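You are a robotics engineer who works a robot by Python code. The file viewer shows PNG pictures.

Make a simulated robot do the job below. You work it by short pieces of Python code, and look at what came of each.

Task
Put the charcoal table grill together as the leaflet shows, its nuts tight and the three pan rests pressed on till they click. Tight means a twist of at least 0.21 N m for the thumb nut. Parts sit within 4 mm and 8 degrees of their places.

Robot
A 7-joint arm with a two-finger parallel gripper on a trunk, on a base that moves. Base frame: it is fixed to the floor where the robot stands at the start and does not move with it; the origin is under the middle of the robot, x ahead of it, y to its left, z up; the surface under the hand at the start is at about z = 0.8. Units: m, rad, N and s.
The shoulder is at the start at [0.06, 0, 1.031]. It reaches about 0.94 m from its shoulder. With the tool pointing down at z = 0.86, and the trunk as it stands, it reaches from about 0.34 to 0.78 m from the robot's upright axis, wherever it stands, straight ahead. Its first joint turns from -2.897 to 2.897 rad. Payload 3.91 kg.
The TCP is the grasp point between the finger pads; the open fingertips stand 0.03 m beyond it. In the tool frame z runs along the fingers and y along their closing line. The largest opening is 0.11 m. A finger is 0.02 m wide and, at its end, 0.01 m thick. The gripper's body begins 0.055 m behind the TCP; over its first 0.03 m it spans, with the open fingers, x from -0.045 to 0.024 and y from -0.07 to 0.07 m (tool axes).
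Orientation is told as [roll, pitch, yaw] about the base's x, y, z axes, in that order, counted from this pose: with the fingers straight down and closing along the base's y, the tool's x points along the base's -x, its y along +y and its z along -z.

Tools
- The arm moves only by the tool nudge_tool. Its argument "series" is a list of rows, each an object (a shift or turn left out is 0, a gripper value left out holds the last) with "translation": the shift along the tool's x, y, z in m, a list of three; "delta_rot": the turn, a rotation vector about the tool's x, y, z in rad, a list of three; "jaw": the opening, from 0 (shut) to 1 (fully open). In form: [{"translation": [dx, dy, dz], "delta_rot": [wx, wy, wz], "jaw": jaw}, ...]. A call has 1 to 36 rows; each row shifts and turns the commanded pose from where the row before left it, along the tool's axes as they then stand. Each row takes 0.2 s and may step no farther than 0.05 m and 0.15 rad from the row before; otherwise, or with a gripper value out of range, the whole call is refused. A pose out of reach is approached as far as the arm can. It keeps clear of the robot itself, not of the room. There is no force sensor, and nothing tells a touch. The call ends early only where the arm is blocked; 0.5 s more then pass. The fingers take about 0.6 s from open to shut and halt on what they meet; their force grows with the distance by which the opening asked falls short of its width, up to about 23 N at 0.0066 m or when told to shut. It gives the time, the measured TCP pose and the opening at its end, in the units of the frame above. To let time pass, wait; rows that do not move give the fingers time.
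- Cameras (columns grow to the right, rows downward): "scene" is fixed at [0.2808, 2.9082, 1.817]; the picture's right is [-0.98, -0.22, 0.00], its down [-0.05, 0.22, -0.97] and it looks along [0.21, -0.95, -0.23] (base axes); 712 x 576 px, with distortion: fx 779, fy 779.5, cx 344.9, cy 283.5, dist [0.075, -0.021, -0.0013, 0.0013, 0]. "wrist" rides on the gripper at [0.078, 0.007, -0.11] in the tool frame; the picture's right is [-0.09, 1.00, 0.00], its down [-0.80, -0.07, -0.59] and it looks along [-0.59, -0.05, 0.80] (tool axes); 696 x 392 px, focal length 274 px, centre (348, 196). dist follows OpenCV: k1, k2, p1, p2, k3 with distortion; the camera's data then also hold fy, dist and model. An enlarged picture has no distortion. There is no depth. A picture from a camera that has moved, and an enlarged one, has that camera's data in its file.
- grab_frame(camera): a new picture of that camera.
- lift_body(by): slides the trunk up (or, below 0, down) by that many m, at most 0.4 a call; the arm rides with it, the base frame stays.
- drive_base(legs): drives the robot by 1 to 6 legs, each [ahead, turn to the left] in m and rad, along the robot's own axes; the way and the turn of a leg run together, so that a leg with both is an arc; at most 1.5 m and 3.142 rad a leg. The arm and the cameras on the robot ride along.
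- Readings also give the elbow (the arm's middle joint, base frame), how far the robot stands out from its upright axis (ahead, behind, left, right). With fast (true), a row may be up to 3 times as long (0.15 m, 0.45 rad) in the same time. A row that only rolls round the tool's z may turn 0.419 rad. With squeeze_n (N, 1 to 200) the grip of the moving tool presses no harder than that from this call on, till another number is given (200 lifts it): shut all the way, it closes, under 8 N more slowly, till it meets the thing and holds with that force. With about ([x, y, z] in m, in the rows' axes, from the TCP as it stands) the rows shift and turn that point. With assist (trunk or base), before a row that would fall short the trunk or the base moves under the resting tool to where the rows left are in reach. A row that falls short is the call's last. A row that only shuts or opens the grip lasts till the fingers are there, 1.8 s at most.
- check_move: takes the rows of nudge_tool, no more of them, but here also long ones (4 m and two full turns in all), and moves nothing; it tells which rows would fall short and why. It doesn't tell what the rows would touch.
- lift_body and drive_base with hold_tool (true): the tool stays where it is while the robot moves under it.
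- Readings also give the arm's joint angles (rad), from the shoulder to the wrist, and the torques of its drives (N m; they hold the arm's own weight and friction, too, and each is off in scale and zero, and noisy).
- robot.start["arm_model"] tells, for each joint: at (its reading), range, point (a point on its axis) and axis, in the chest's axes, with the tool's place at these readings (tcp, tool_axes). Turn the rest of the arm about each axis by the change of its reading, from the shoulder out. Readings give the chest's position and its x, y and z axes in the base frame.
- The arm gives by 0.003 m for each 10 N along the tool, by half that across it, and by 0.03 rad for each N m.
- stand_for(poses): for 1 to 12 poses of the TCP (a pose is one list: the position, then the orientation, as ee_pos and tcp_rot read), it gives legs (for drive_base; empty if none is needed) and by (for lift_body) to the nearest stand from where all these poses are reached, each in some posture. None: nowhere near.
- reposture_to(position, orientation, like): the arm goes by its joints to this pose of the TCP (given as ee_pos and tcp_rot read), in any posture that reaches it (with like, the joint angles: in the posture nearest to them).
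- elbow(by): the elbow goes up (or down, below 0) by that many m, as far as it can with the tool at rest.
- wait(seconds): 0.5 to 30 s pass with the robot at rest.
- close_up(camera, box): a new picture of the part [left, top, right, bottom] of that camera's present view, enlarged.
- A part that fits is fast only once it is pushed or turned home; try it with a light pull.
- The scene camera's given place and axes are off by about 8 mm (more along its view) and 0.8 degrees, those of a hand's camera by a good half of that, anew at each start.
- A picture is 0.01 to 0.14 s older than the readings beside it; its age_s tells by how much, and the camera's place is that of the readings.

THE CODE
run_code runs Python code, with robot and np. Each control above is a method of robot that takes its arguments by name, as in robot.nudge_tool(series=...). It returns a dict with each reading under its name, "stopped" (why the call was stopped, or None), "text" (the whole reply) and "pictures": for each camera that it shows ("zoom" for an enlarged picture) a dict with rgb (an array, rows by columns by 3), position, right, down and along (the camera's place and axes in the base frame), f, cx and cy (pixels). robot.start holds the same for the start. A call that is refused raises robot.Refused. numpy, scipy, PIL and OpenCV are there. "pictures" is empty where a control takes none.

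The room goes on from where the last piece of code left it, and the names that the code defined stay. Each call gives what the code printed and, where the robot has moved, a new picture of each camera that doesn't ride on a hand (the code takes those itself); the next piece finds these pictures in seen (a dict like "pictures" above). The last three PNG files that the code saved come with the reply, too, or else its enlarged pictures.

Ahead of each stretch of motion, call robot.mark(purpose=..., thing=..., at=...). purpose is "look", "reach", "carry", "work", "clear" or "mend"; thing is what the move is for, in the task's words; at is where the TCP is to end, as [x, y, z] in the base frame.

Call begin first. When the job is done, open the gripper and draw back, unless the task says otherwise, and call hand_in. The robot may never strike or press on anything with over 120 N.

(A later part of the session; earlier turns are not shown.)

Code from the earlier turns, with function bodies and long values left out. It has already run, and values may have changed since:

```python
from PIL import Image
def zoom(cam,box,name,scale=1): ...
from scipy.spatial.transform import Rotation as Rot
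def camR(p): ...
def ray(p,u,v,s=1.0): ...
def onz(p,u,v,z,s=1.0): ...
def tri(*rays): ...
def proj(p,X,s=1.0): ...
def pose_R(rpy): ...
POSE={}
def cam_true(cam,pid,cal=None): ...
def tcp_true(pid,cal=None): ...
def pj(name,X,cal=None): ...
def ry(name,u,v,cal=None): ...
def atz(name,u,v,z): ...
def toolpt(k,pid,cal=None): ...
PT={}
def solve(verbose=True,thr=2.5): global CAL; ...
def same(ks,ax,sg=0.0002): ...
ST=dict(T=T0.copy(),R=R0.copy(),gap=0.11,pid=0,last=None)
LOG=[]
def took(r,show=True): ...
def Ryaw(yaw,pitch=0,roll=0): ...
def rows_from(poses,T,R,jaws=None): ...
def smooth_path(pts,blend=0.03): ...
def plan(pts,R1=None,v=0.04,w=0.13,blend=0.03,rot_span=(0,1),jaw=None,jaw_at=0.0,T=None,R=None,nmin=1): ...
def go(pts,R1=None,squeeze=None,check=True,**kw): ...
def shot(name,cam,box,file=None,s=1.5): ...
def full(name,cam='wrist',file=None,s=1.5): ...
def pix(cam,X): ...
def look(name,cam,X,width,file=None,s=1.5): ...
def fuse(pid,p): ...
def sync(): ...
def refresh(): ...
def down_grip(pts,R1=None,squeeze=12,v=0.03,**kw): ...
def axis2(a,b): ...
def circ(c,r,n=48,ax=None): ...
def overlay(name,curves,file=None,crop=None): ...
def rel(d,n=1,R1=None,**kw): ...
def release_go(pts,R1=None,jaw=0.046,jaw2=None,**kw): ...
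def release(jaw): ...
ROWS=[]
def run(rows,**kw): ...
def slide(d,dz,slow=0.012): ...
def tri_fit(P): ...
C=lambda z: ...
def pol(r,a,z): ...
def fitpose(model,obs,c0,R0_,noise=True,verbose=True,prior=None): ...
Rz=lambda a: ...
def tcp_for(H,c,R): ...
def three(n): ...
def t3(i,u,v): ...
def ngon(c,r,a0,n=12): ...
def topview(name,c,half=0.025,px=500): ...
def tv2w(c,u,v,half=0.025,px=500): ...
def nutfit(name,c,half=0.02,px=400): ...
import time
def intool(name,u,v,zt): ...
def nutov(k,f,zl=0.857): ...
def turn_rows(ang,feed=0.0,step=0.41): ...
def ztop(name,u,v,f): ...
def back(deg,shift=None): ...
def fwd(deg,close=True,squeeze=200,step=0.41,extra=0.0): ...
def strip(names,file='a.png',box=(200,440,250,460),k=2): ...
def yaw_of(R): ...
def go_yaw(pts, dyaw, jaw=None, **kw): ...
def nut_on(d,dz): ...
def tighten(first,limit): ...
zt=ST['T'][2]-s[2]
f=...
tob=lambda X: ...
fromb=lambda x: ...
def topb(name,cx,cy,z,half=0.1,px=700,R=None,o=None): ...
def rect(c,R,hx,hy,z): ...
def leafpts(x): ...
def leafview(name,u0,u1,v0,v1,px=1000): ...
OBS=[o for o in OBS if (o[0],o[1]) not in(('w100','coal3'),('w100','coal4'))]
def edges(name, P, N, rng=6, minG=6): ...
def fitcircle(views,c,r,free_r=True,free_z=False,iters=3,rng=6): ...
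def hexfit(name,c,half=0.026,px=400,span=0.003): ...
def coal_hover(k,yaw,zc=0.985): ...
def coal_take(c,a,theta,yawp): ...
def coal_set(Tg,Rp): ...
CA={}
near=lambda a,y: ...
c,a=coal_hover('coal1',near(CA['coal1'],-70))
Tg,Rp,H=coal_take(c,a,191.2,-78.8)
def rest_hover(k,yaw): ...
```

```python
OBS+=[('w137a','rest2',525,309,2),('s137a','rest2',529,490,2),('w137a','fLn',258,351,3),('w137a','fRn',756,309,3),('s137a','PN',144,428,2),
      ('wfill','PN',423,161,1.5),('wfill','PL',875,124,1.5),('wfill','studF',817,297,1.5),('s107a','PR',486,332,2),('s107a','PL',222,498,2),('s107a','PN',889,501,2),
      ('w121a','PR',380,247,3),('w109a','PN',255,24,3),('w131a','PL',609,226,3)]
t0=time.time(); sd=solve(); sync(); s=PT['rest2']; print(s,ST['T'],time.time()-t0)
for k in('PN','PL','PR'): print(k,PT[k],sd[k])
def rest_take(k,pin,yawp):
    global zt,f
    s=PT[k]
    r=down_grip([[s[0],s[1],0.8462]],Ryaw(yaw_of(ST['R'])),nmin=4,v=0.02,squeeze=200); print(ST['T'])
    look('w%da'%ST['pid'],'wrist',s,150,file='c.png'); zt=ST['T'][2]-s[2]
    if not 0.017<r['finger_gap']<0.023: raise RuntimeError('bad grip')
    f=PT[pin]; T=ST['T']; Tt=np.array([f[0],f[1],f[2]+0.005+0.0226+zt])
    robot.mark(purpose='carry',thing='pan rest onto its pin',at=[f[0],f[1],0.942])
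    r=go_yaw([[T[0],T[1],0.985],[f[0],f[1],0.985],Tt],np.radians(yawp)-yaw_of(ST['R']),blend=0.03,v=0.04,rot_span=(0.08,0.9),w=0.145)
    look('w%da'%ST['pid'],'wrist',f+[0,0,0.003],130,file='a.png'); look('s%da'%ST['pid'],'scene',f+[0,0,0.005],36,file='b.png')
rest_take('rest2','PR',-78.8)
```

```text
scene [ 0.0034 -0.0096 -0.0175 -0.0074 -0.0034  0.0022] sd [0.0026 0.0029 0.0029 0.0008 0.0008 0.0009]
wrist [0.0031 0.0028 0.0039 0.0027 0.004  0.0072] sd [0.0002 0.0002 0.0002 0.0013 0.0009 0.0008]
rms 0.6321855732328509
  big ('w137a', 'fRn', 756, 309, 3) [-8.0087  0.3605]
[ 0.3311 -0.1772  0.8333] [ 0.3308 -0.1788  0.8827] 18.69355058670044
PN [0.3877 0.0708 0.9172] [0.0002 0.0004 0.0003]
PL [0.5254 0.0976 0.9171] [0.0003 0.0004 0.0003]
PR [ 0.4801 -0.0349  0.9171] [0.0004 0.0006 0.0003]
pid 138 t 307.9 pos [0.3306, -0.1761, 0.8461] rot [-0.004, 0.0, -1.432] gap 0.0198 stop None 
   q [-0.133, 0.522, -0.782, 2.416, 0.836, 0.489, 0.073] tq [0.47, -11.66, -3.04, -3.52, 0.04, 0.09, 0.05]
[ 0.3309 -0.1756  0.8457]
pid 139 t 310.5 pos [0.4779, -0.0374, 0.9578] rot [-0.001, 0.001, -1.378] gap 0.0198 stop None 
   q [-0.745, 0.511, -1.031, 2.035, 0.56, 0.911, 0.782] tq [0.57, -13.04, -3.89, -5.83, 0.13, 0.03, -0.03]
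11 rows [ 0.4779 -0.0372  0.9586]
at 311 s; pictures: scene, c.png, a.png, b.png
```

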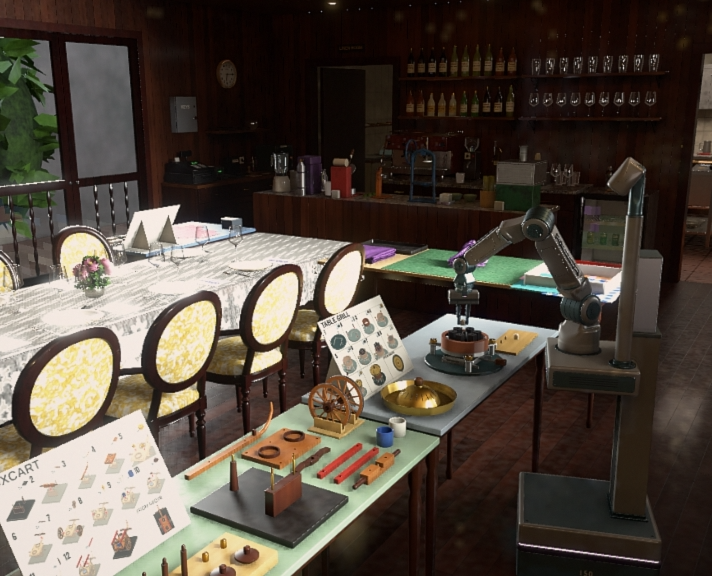

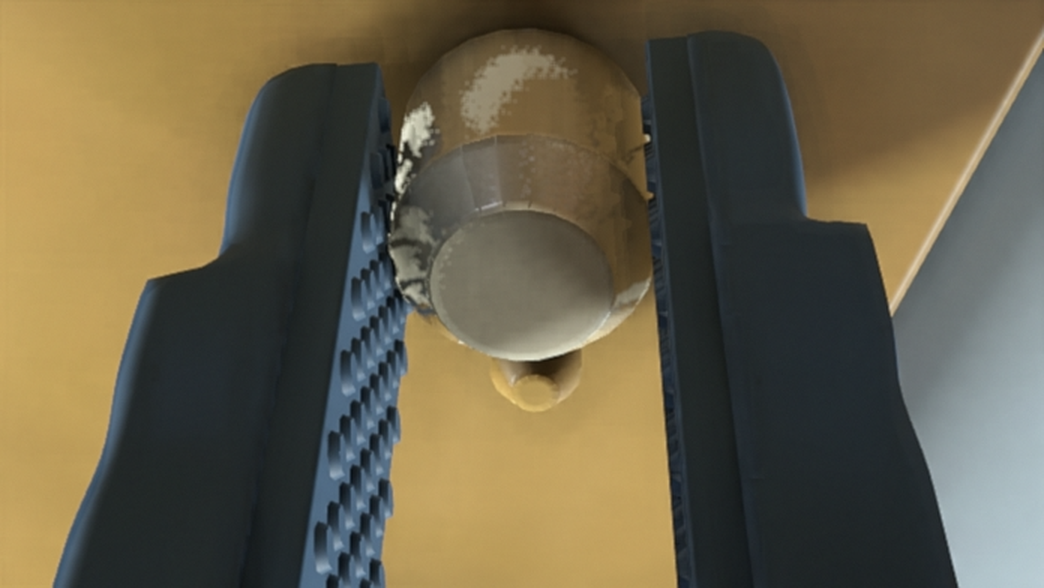

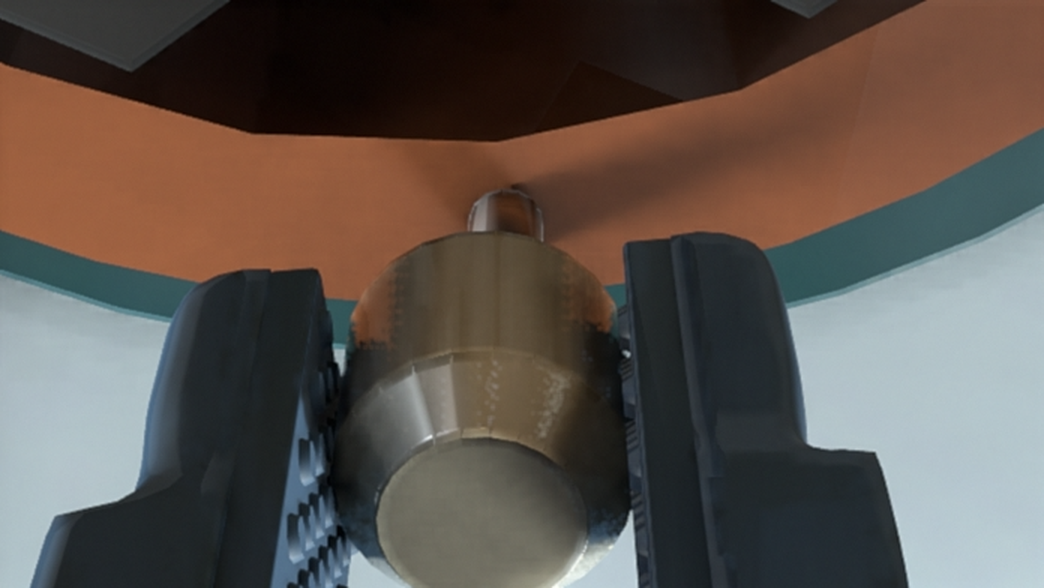

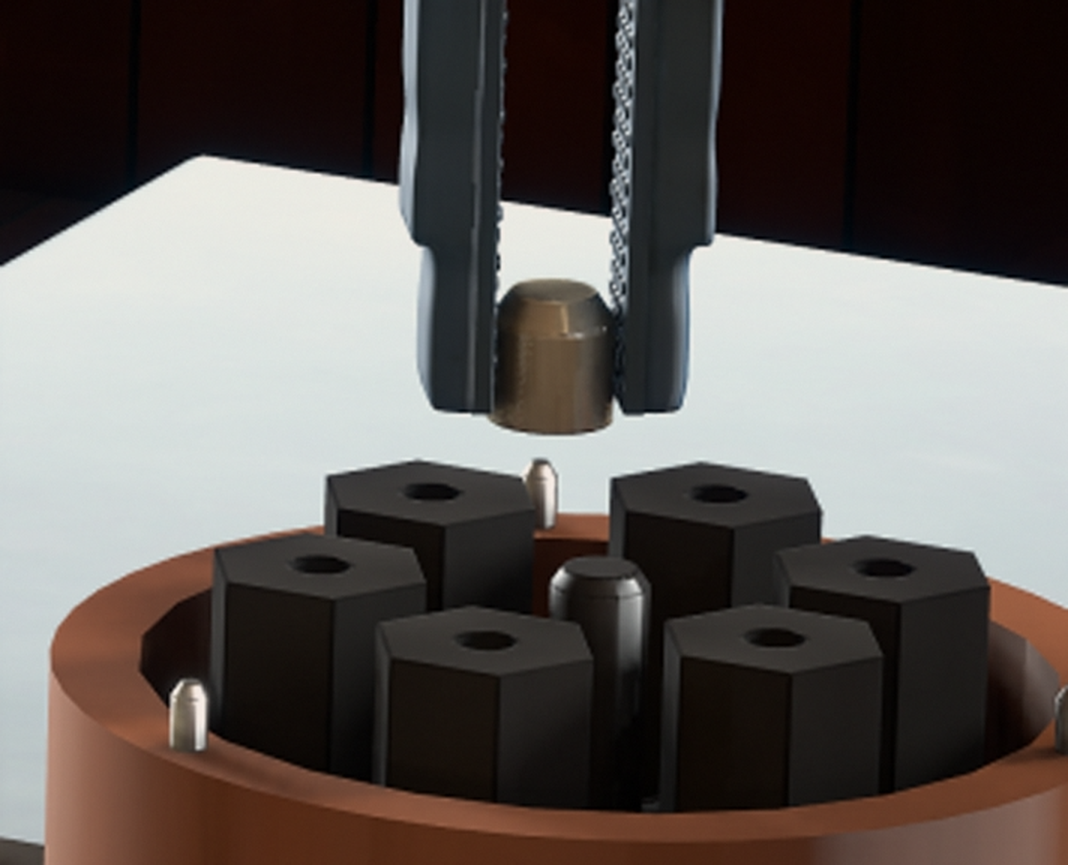

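```python
print(ST['T'], yaw_of(ST['R']), ST['pid'])
print(PT)
```

```text
[ 0.4779 -0.0372  0.9586] -1.3789137243829162 139
{'coal5': array([0.5993, 0.2125, 0.8545]), 'coal6': array([0.586 , 0.2813, 0.8545]), 'gratepost': array([0.464 , 0.2977, 0.8615]), 'lug0': array([ 0.3465, -0.372 ,  0.8044]), 'nut1': array([ 0.2361, -0.2888,  0.8266]), 'nut2': array([ 0.3106, -0.2255,  0.8266]), 'nut3': array([ 0.2718, -0.1767,  0.8266]), 'pinA': array([ 0.4077, -0.4665,  0.8642]), 'pinB': array([ 0.454 , -0.3352,  0.8642]), 'pinC': array([ 0.5453, -0.4411,  0.8642]), 'rest1': array([ 0.2757, -0.2601,  0.8333]), 'rest2': array([ 0.3311, -0.1772,  0.8333]), 'sl1top': array([ 0.2597, -0.3465,  0.8514]), 'sl2top': array([ 0.2931, -0.3037,  0.8515]), 'sl3top': array([ 0.3083, -0.1114,  0.8514]), 'studF': array([0.5869, 0.0029, 0.8725]), 'studFb': array([0.5868, 0.0029, 0.8115]), 'studL': array([0.4386, 0.1719, 0.8724]), 'studLb': array([0.4385, 0.1719, 0.8115]), 'studR': array([ 0.366 , -0.0411,  0.8723]), 'studRb': array([ 0.3661, -0.0411,  0.8116]), 'trayA': array([ 0.1873, -0.3621,  0.8105]), 'trayB': array([ 0.2723, -0.078 ,  0.8105]), 'rest3': array([ 0.3568, -0.1197,  0.8334]), 'trayC': array([ 0.3894, -0.1123,  0.8104]), 'trayD': array([ 0.3044, -0.3978,  0.8102]), 'sl1b': array([ 0.2827, -0.3661,  0.8515]), 'lug1': array([ 0.5673, -0.3286,  0.8044]), 'lug2': array([ 0.4941, -0.5419,  0.8044]), 'coal3': array([ 0.5677, -0.2674,  0.8545]), 'coal1': array([ 0.6383, -0.3531,  0.8545]), 'slL': array([0.4384, 0.1717, 0.8515]), 'backL': array([0.5491, 0.0878, 0.8212]), 'backR': array([ 0.5046, -0.0407,  0.8211]), 'railLt': array([0.4054, 0.135 , 0.8212]), 'railRt': array([0.3622, 0.0084, 0.8209]), 'PL': array([0.5254, 0.0976, 0.9171]), 'PN': array([0.3877, 0.0708, 0.9172]), 'PR': array([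 0.4801, -0.0349,  0.9171]), 'coal2': array([ 0.6577, -0.2665,  0.8545]), 'coal4': array([ 0.5541, -0.1823,  0.8545])}
at 311 s; pictures: none, as the robot has not moved
```

```python
f=PT['PR']
look('w139b','wrist',f+[0,0,0.012],170,file='a.png'); look('s139b','scene',f+[0,0,0.008],44,file='b.png')
print(intool('w139a',482,522,zt), intool('w138a',521,285,zt), zt)
print(atz('w139a',505,222,0.9066))
print(ST['T']+ST['R']@intool('w139a',482,522,zt))
print(ztop('s139a',553,290,f), ztop('s139a',551,420,f), ztop('s139a',541,461,f), ztop('s139a',539,525,f))
```

```text
[-0.0007 -0.0001  0.0123] [-0.0007 -0.0001  0.0123] 0.012336790417366572
[ 0.4791 -0.036   0.9066]
[ 0.4779 -0.0379  0.9462]
[ 0.4791 -0.035   0.9469] [ 0.4787 -0.035   0.9245] [ 0.4801 -0.0349  0.9173] [ 0.48   -0.0349  0.9063]
at 311 s; pictures: a.png, b.png
```

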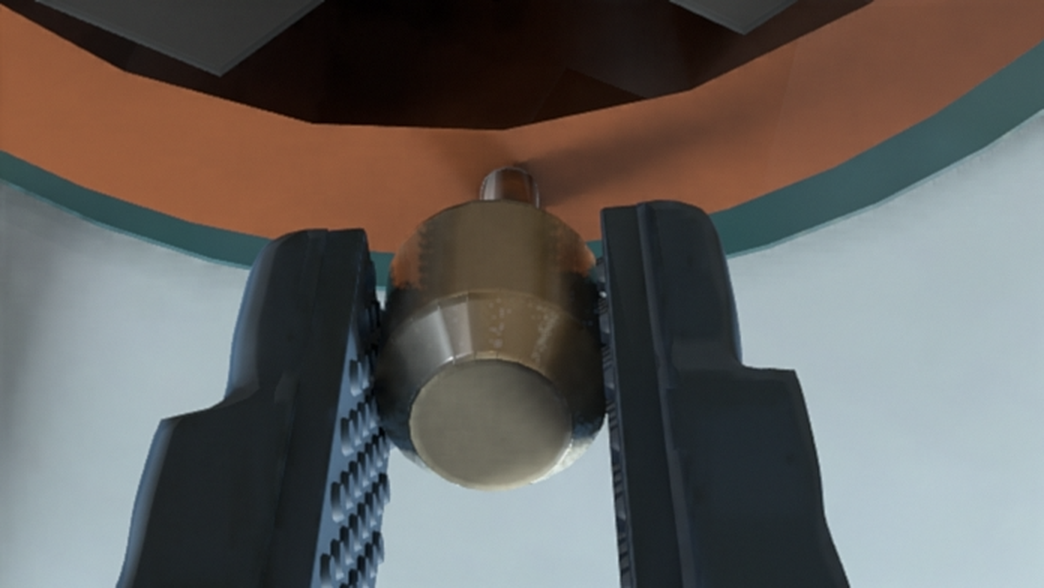

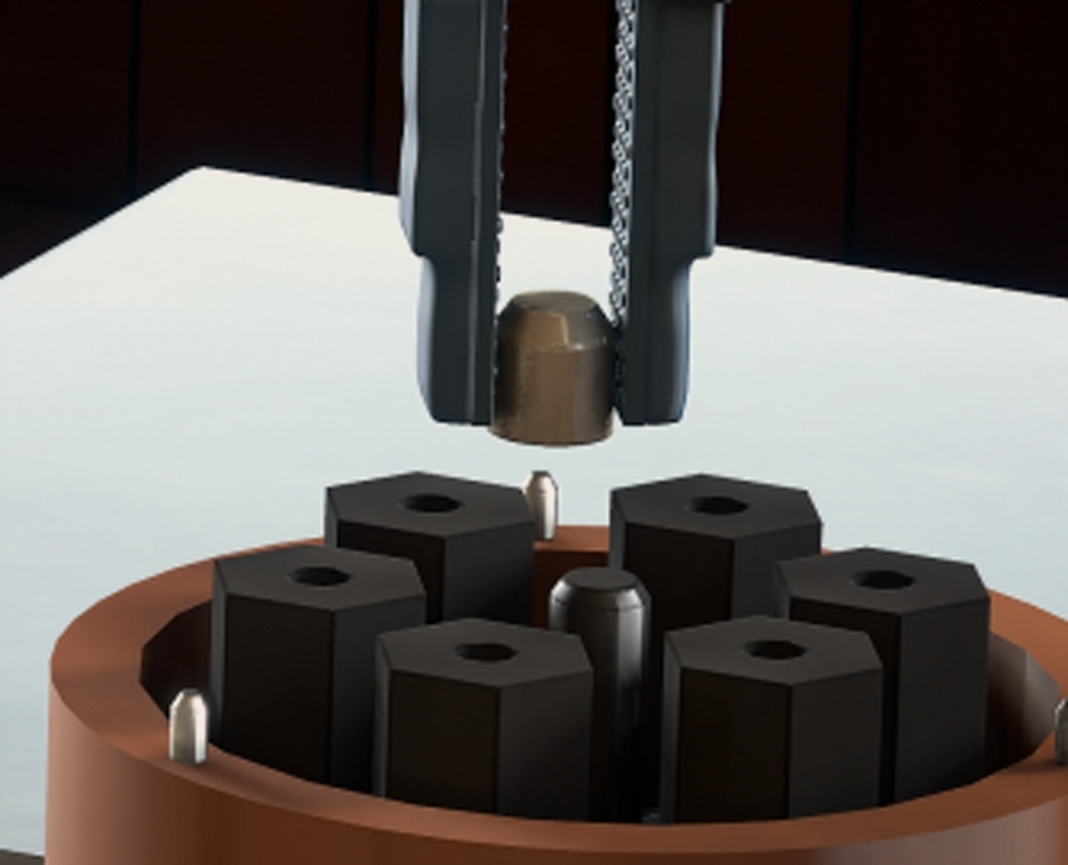

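```python
o,R=cam_true('wrist',ST['pid']); print(o)
e1=atz('w139b',480,195,0.9066); e2=atz('w139b',539,195,0.9066); e3=atz('w139b',511,166,0.9066)
print(e1,e2,e3,np.linalg.norm(e1-e2))
d=(o-e3)[:2]; d/=np.linalg.norm(d); print('pin base centre', e3[:2]-d*0.0028)
rt=ST['T']+ST['R']@intool('w139b',490,424,zt); print('rest top',rt)
# rest bottom near edge
for z in (0.9236,0.9245): print(atz('w139b',498,201,z))
print(ST['R'])
```

```text
[0.4721 0.0442 1.0647]
[ 0.4761 -0.0366  0.9066] [ 0.4822 -0.036   0.9066] [ 0.479  -0.033   0.9066] 0.006136266527045361
pin base centre [ 0.4793 -0.0358]
rest top [ 0.4778 -0.0379  0.9462]
[ 0.4774 -0.0284  0.9236]
[ 0.4774 -0.0279  0.9245]
[[-0.1907  0.9816 -0.0009]
 [ 0.9816  0.1907  0.0004]
 [ 0.0005 -0.0008 -1.    ]]
at 311 s; pictures: none, as the robot has not moved
```

```python
r=rel([0.0011,0.0021,-0.004],n=2); refresh(); print(ST['T'], r['joint_torques'] if 'joint_torques' in r else r.keys())
look('w%da'%ST['pid'],'wrist',f+[0,0,0.012],170,file='a.png'); look('s%da'%ST['pid'],'scene',f+[0,0,0.008],36,file='b.png'); print(ST['pid'])
```

```text
pid 140 t 311.4 pos [0.4798, -0.0329, 0.954] rot [-0.002, 0.0, -1.375] gap 0.0198 stop None 
   q [-0.742, 0.522, -1.021, 2.033, 0.571, 0.904, 0.78] tq [0.91, -12.75, -4.16, -5.96, 0.01, 0.13, 0.08]
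[ 0.4803 -0.033   0.9547] dict_keys(['stopped', 'text', 'clock', 'ee_pos', 'tcp_rot', 'finger_gap', 'joint angles', 'joint torques', 'elbow', "joints allow a turn about the tool's z of", 'trunk travel left (down, up)', 'robot x, y, heading', 'stands out', 'chest position', 'chest axes', 'pictures'])
140
at 311 s; pictures: scene, a.png, b.png
```

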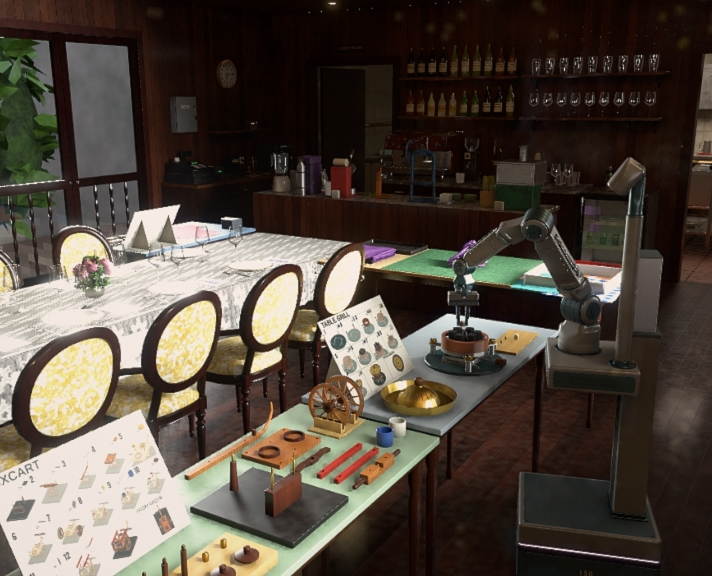

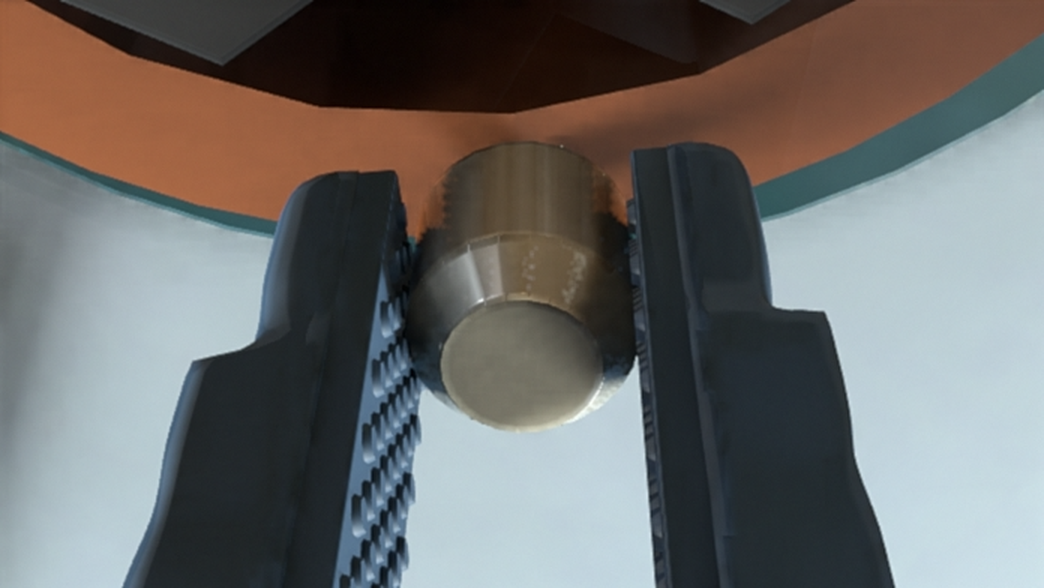

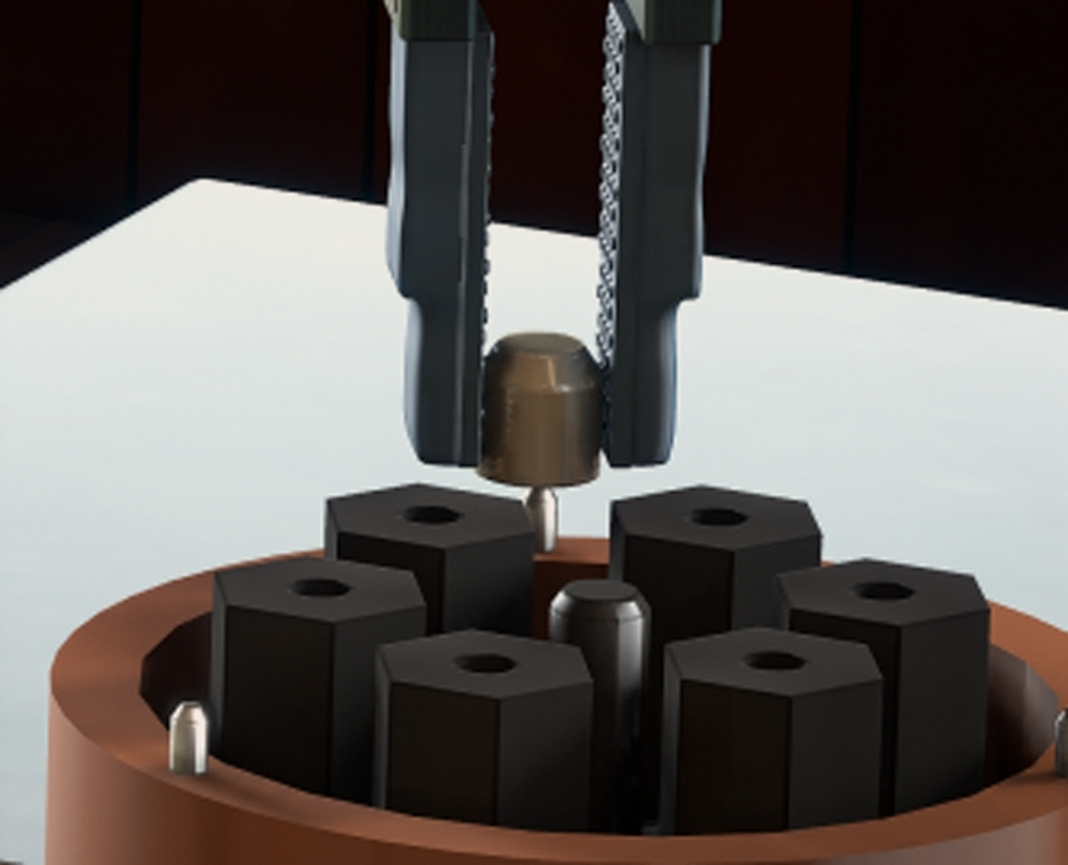

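```python
for a,b,z in [((315,123),(320,106),0.9066),((505,129),(511,113),0.9066),((691,91),(698,74),0.9066),((221,75),(222,65),0.9245),((743,34),(750,24),0.9245)]:
    A=atz('w139b',*a,z);B=atz('w140a',*b,z); print(A,B,B-A)
rt=ST['T']+ST['R']@intool('w140a',521,366,zt); print('rest top',rt)
print(ztop('s140a',539,470,f), ztop('s140a',541,490,f))
```

```text
[ 0.4589 -0.0302  0.9066] [ 0.4591 -0.029   0.9066] [0.0003 0.0013 0.    ]
[ 0.478  -0.029   0.9066] [ 0.4783 -0.0278  0.9066] [0.0002 0.0012 0.    ]
[ 0.4962 -0.023   0.9066] [ 0.4964 -0.0217  0.9066] [0.0002 0.0014 0.    ]
[ 0.452  -0.0181  0.9245] [ 0.4523 -0.0169  0.9245] [0.0003 0.0011 0.    ]
[ 0.4971 -0.0098  0.9245] [ 0.4976 -0.0085  0.9245] [0.0005 0.0013 0.    ]
rest top [ 0.4803 -0.0338  0.9424]
[ 0.4805 -0.0349  0.9197] [ 0.48   -0.0349  0.9163]
at 311 s; pictures: none, as the robot has not moved
```

```python
r=rel([-0.0003,-0.0003,-0.008],n=3); refresh(); print(ST['T'])
look('w%da'%ST['pid'],'wrist',f+[0,0,0.012],170,file='a.png'); look('s%da'%ST['pid'],'scene',f+[0,0,0.008],36,file='b.png'); print(ST['pid'])
```

```text
pid 141 t 312.2 pos [0.4804, -0.0334, 0.9454] rot [-0.003, 0.0, -1.377] gap 0.0198 stop None 
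   q [-0.728, 0.534, -1.005, 2.04, 0.585, 0.887, 0.77] tq [-0.51, -12.59, -2.99, -6.11, 0.45, -0.02, 0.02]
[ 0.4805 -0.0335  0.9465]
141
at 312 s; pictures: scene, a.png, b.png
```

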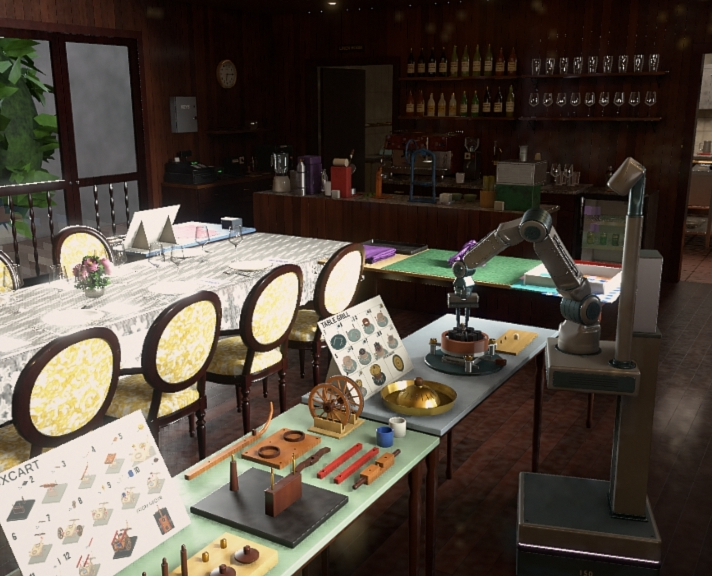

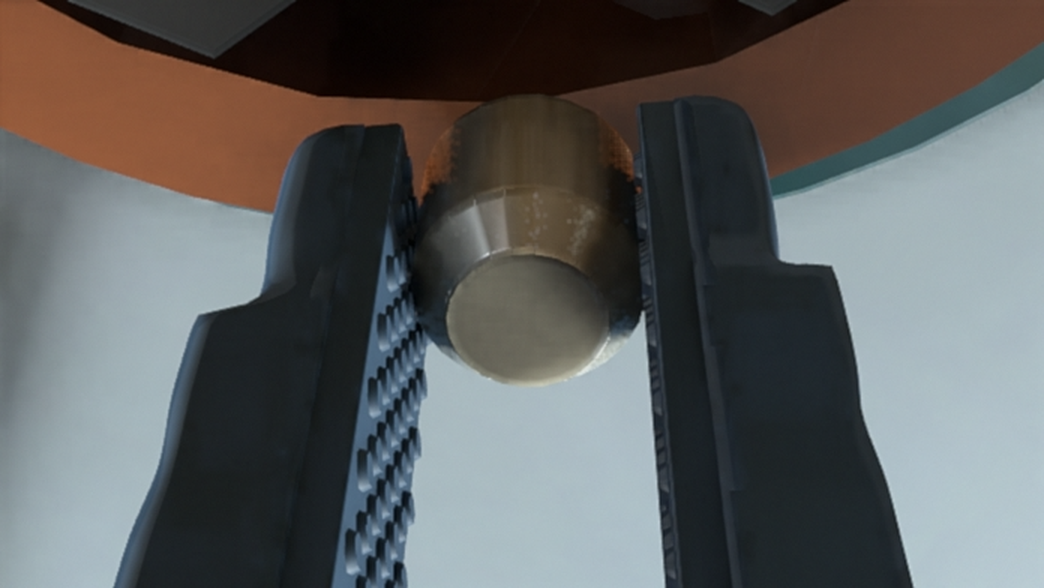

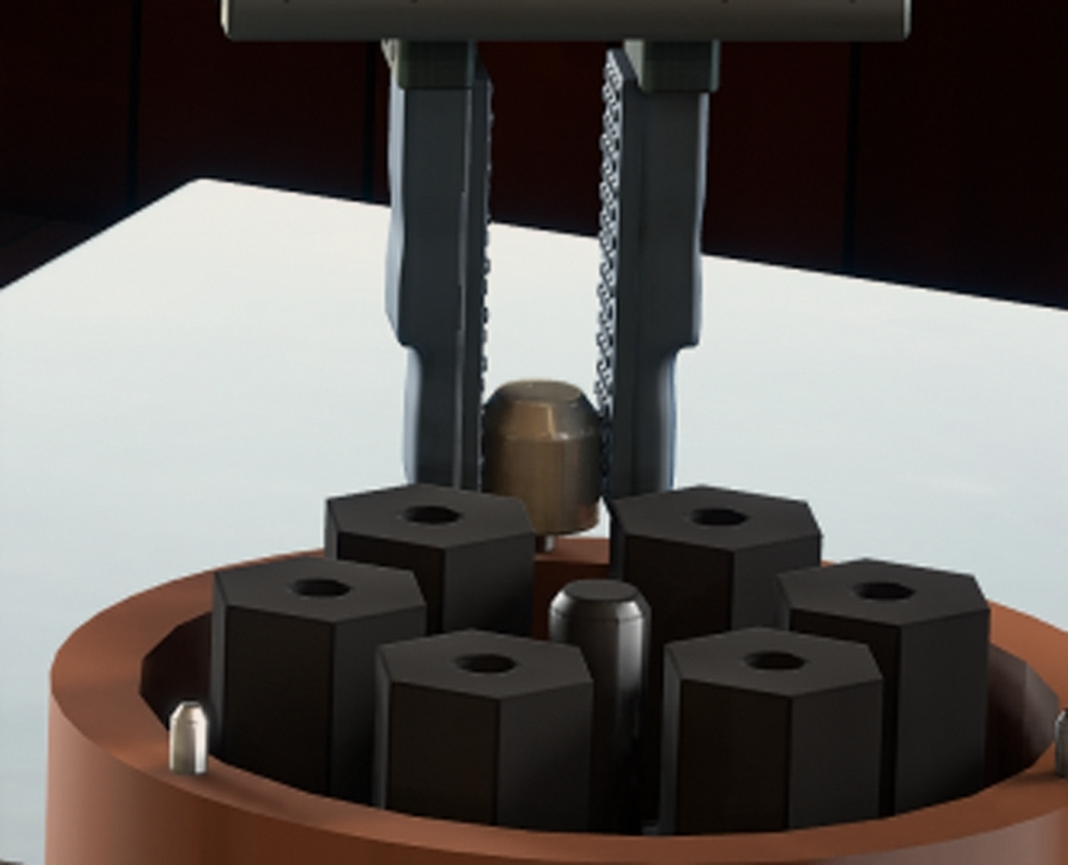

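```python
robot.mark(purpose='work',thing='pan rest: press on till it clicks',at=[0.4803,-0.0336,0.9412])
r=rel([0,0,-0.011],n=4); refresh(); print(ST['T'])
look('w%da'%ST['pid'],'wrist',f+[0,0,0.012],170,file='a.png'); shot('s%da'%ST['pid'],'scene',[pix('scene',f+[0,0,0.008])[0]-18,pix('scene',f+[0,0,0.008])[1]-14.56,pix('scene',f+[0,0,0.008])[0]+18,pix('scene',f+[0,0,0.008])[1]+14.56],'b.png'); print(ST['pid'])
```

```text
pid 142 t 313.2 pos [0.4796, -0.0352, 0.9395] rot [-0.001, -0.002, -1.377] gap 0.0198 stop None 
   q [-0.717, 0.543, -0.991, 2.046, 0.597, 0.873, 0.761] tq [0.24, -8.98, -1.0, -4.29, 0.73, -0.29, 0.02]
[ 0.4804 -0.0344  0.9396]
142
at 313 s; pictures: scene, a.png, b.png
```

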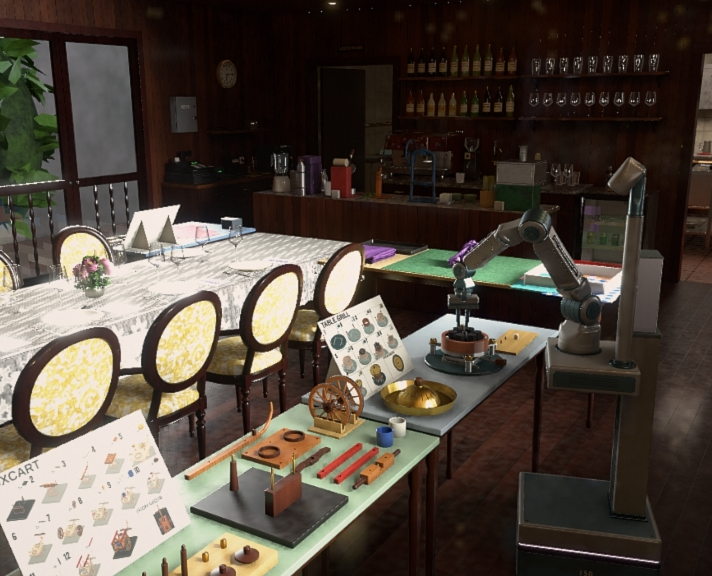

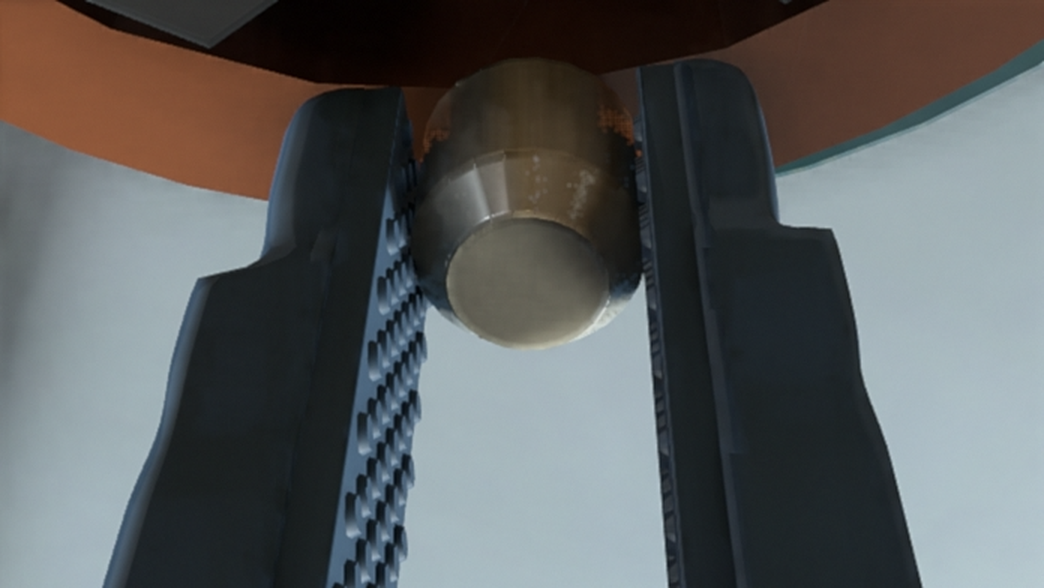

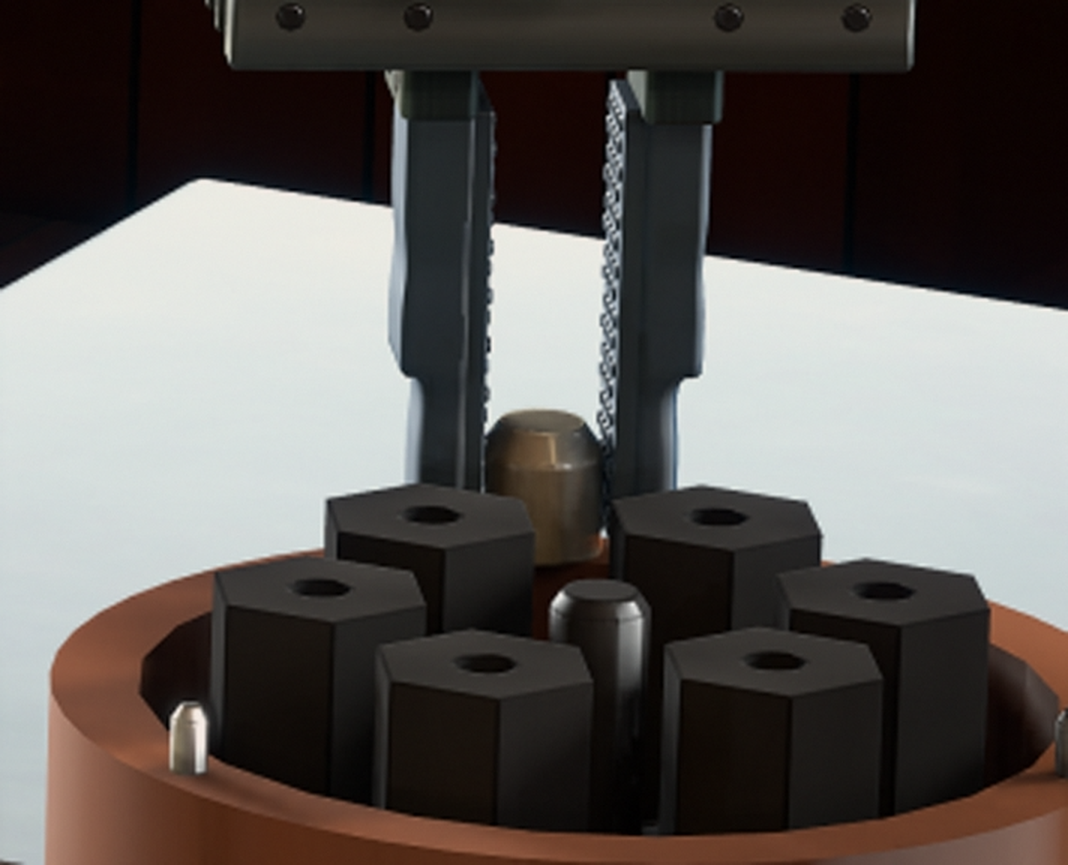

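```python
print(ztop('s141a',542,390,f), ztop('s142a',545,420,f))
am=robot.start['arm_model']; print(type(am)); print(am if isinstance(am,str) else {k:(v if k!='joints' else v[:2]) for k,v in am.items()})
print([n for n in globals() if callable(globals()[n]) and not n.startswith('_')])
print(ST['last']['text'])
```

```text
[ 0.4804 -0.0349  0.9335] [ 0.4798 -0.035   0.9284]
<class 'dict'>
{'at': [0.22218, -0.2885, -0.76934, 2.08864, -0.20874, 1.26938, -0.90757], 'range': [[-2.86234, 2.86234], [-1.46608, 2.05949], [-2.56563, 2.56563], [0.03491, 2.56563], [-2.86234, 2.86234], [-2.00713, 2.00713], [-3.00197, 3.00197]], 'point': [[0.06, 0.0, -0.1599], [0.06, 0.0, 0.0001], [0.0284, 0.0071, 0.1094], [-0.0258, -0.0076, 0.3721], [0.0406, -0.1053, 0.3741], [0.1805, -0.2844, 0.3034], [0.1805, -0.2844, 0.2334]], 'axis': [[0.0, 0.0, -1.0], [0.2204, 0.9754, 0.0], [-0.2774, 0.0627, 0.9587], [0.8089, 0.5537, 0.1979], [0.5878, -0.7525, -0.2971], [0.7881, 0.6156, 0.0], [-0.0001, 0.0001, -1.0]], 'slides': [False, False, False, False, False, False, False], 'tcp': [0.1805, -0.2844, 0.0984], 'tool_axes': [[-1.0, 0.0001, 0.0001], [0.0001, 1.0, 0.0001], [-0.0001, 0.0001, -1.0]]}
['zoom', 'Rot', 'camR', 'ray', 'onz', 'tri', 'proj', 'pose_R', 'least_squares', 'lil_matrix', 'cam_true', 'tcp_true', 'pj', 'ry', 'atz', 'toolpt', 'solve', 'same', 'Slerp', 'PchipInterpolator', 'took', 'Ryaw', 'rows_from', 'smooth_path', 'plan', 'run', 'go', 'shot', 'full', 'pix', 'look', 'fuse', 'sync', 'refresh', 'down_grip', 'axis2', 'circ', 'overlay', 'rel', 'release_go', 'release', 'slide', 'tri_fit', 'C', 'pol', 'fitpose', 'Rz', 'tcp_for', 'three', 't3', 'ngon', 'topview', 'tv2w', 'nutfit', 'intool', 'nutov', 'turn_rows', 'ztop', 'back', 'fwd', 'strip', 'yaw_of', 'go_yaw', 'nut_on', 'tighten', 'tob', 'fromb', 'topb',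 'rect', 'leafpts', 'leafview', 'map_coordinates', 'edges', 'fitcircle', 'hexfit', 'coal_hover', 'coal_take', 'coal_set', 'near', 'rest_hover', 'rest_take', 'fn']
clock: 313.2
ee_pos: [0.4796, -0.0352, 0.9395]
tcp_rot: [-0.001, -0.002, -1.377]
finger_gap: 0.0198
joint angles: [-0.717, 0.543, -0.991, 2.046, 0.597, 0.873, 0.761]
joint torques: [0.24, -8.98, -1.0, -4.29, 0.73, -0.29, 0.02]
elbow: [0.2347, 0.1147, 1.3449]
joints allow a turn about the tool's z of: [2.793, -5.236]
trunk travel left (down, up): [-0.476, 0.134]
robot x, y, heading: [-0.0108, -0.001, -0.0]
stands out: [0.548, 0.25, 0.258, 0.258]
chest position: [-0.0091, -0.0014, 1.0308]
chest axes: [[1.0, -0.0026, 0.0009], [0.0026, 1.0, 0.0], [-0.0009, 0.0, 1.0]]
at 313 s; pictures: none, as the robot has not moved
```

```python
def jac(q):
    am=robot.start['arm_model']; P=np.array(am['point']);A=np.array(am['axis']);tcp=np.array(am['tcp']); d=np.array(q)-np.array(am['at'])
    P=P.copy();A=A.copy()
    for i in range(7):
        Rm=Rot.from_rotvec(A[i]*d[i]).as_matrix()
        for j in range(i+1,7):
            P[j]=P[i]+Rm@(P[j]-P[i]); A[j]=Rm@A[j]
        tcp=P[i]+Rm@(tcp-P[i])
    return np.array([np.cross(A[i],tcp-P[i]) for i in range(7)]),A,tcp
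def force(l1,l0):
    J,A,t=jac(l1['joint angles']); dt=np.array(l1['joint torques'])-np.array(l0['joint torques'])
    F=np.linalg.lstsq(J,dt,rcond=None)[0]; return F,dt-J@F   # force the tool puts on the world
print(jac(LOG[-1]['joint angles'])[0])
print(force(LOG[-1],LOG[-2]),force(LOG[-1],LOG[-3]),force(LOG[-2],LOG[-3]))
```

```text
[[-0.0323 -0.4291 -0.    ]
 [-0.0692 -0.0603 -0.3022]
 [-0.0035  0.403  -0.1583]
 [-0.4235 -0.0336 -0.245 ]
 [ 0.0904  0.1284 -0.0004]
 [-0.1676  0.1181  0.0002]
 [-0.      0.      0.    ]]
(array([  2.8308,  -0.8725, -12.6916]), array([ 0.4672, -0.0822,  0.3425, -0.1199,  0.131 ,  0.3103,  0.0001])) (array([  4.0801,   1.8342, -14.1214]), array([ 0.249 , -0.1046,  0.1996, -0.    ,  0.1099,  0.0504, -0.06  ])) (array([ 1.2533,  2.7143, -1.398 ]), array([-0.2145, -0.0237, -0.1397,  0.1168, -0.0286, -0.2546, -0.06  ]))
at 313 s; pictures: none, as the robot has not moved
```

```python
def chain(p0,p1):
    T,R=POSE[p0]['T'].copy(),POSE[p0]['R'].copy()
    for pid,rows in ROWS:
        if p0<pid<=p1:
            T2,R2=POSE[pid-1]['T'].copy(),POSE[pid-1]['R'].copy()
            for row in rows:
                t=np.array(row.get('translation',[0,0,0]));w=Rot.from_rotvec(row.get('delta_rot',[0,0,0])).as_matrix()
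                T=T+R@t;R=R@w;T2=T2+R2@t;R2=R2@w
            print(pid,len(rows),'chain err',np.round((POSE[pid]['T']-T)*1000,1),'per-call err',np.round((POSE[pid]['T']-T2)*1000,1), LOG[[i for i in range(len(LOG))][pid-ST['pid']-1]]['joint torques'][1])
chain(112,142)
```

```text
113 6 chain err [0.5 1.  1.1] per-call err [0.5 1.  1.1] -22.36
114 12 chain err [-0.4  1.1  0.5] per-call err [ 0.1 -0.3 -0. ] -12.05
115 4 chain err [-0.4  1.2 -0.6] per-call err [-0.  0. -1.] -12.17
116 1 chain err [-0.3  1.3 -0.6] per-call err [ 0.1  0.1 -0.1] -11.36
117 11 chain err [ 1.   1.9 -0.2] per-call err [2.1 0.9 0.3] -19.74
118 6 chain err [-0.4  1.   0.1] per-call err [-1.4 -0.8  0.2] -19.32
119 11 chain err [0.5 0.8 0.5] per-call err [ 0.8 -0.1  0.2] -14.32
120 4 chain err [-0.2  1.   0.5] per-call err [-0.8  0.2 -0. ] -13.98
121 1 chain err [0.3 0.6 0. ] per-call err [ 0.5 -0.4 -0.5] -14.18
122 13 chain err [-1.3  2.4  1.1] per-call err [0.  2.3 0.6] -20.89
123 6 chain err [-0.5  1.7  0.8] per-call err [ 0.7 -0.6 -0.4] -21.47
124 13 chain err [ 1.   1.  -1.1] per-call err [ 0.4 -1.4 -1.1] -11.41
125 4 chain err [ 1.2  1.1 -0.1] per-call err [0.2 0.1 1. ] -11.94
126 1 chain err [ 0.7  0.8 -0.6] per-call err [-0.5 -0.3 -0.5] -11.97
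127 12 chain err [0.1 1.9 1.1] per-call err [1.3 2.3 2.8] -24.85
128 6 chain err [-0.4  0.   0.5] per-call err [-0.6 -1.9 -0.6] -24.43
129 14 chain err [ 1.3  0.2 -0.2] per-call err [-0.8 -0.7 -2. ] -14.46
130 4 chain err [0.4 1.6 0.7] per-call err [-0.9  1.4  0.9] -14.89
131 1 chain err [0.3 1.5 0.8] per-call err [-0.1 -0.   0. ] -14.61
132 14 chain err [ 0.   1.  -0.9] per-call err [ 0.4 -0.3 -2.2] -25.38
133 6 chain err [-0.8  0.6  0.3] per-call err [-0.9 -0.4  1.2] -25.04
134 16 chain err [-0.   1.1 -0.2] per-call err [-0.6 -0.8  1.4] -9.1
135 4 chain err [ 0.8  2.2 -0.5] per-call err [ 0.8  1.1 -0.3] -10.13
136 1 chain err [ 0.5  2.  -0.6] per-call err [-0.3 -0.3 -0.1] -9.13
137 10 chain err [-0.3 -0.5  0.2] per-call err [-0.1 -2.9  1. ] -10.97
138 6 chain err [-0.6  1.8 -0.6] per-call err [-0.4  2.4 -0.9] -11.66
139 11 chain err [-2.  -1.   0.5] per-call err [-2.2 -2.3  1.5] -13.04
140 2 chain err [-0.6  1.   0.6] per-call err [1.3 2.1 0.1] -12.75
141 3 chain err [-0.2  0.8  0.5] per-call err [ 0.5 -0.2 -0.2] -12.59
142 4 chain err [-0.3 -0.1  4.6] per-call err [-0.1 -0.9  4.1] -8.98
at 313 s; pictures: none, as the robot has not moved
```

```python
robot.mark(purpose='work',thing='pan rest: light pull to check the click',at=[0.4803,-0.0344,0.9410])
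r=rel([0,0,0.006],n=3); refresh(); print(ST['T'])
def sshot(X,w=36,file='b.png'):
    u,v=pix('scene',X); h=w*576/712; return shot('s%da'%ST['pid'],'scene',[u-w/2,v-h/2,u+w/2,v+h/2],file)
look('w%da'%ST['pid'],'wrist',f+[0,0,0.012],170,file='a.png'); sshot(f+[0,0,0.008]); print(ST['pid']); print(force(LOG[-1],LOG[-3]))
```

```text
pid 143 t 314.1 pos [0.4796, -0.0351, 0.9395] rot [-0.003, -0.002, -1.379] gap 0.0198 stop None 
   q [-0.719, 0.541, -0.993, 2.047, 0.593, 0.874, 0.764] tq [-1.16, -14.9, -3.67, -7.37, 0.62, -0.03, 0.04]
[ 0.4799 -0.0345  0.9402]
143
(array([-0.9233,  1.3107,  7.2646]), array([-0.1187, -0.1091, -0.0629,  0.1737,  0.0894, -0.3214,  0.02  ]))
at 314 s; pictures: scene, a.png, b.png
```

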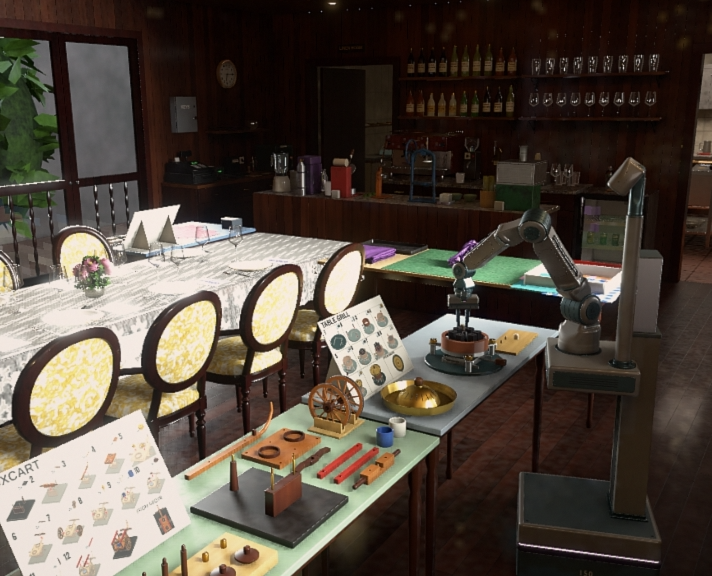

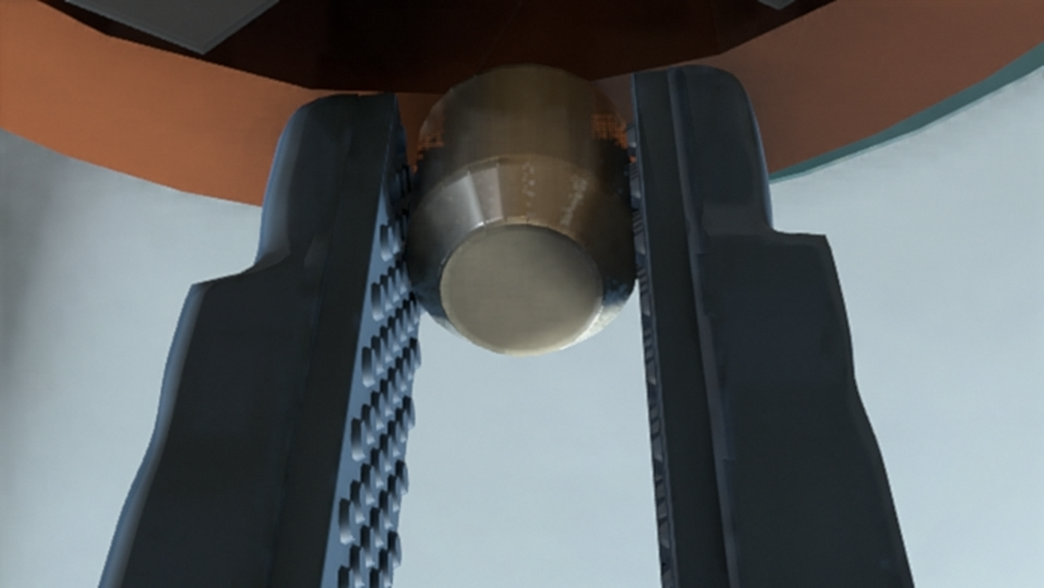

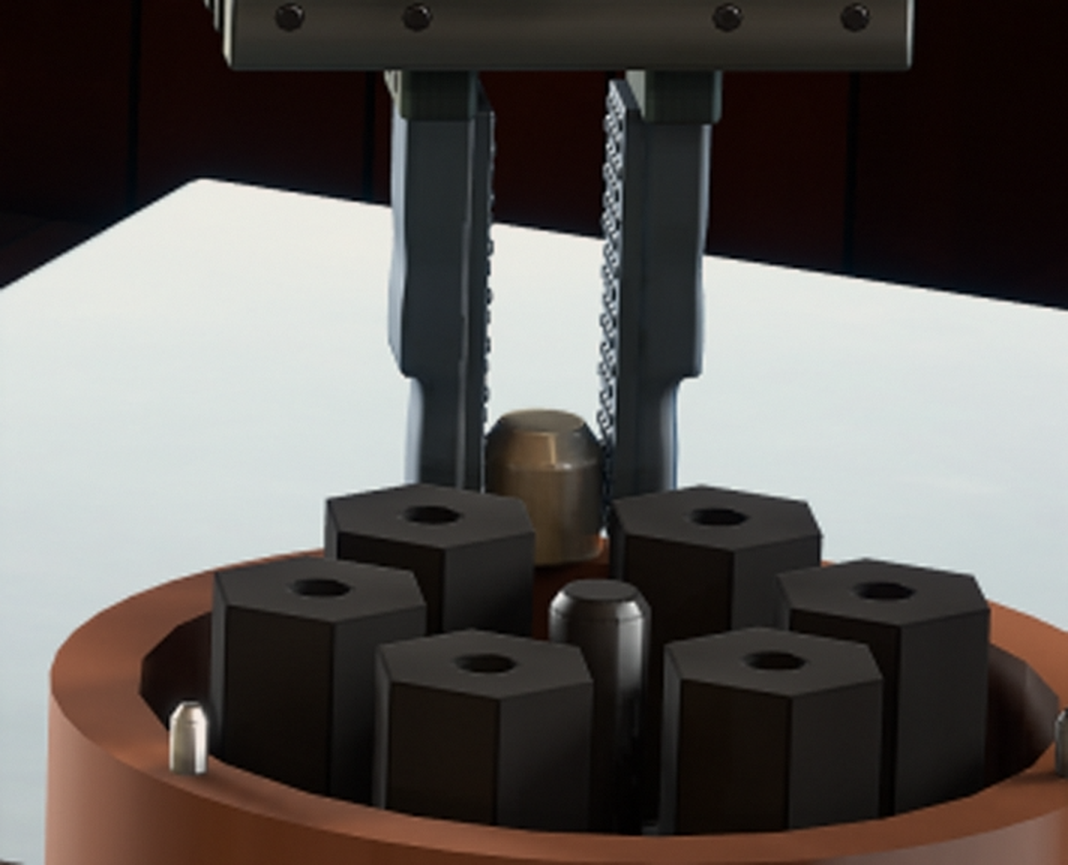

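```python
robot.mark(purpose='clear',thing='pan rest',at=[0.48,-0.0345,0.99])
release(0.034); refresh()
rest_hover('rest3',-92); print(ST['pid'], PT['rest3'])
```

```text
pid 144 t 314.7 pos [0.4796, -0.0331, 0.9409] rot [0.005, -0.002, -1.369] gap 0.034 stop None 
   q [-0.719, 0.536, -0.99, 2.051, 0.595, 0.866, 0.754] tq [0.65, -12.91, -3.91, -5.36, 0.17, -0.01, 0.0]
pid 145 t 316.8 pos [0.3565, -0.1206, 0.8815] rot [-0.008, 0.005, -1.61] gap 0.0378 stop None 
   q [-0.48, 0.456, -0.97, 2.409, 0.707, 0.592, 0.548] tq [-0.24, -10.29, -2.63, -4.22, 0.1, -0.01, 0.08]
8 rows [ 0.3561 -0.1199  0.8814]
145 [ 0.3568 -0.1197  0.8334]
at 317 s; pictures: scene, w145a.png, s145a.png
```

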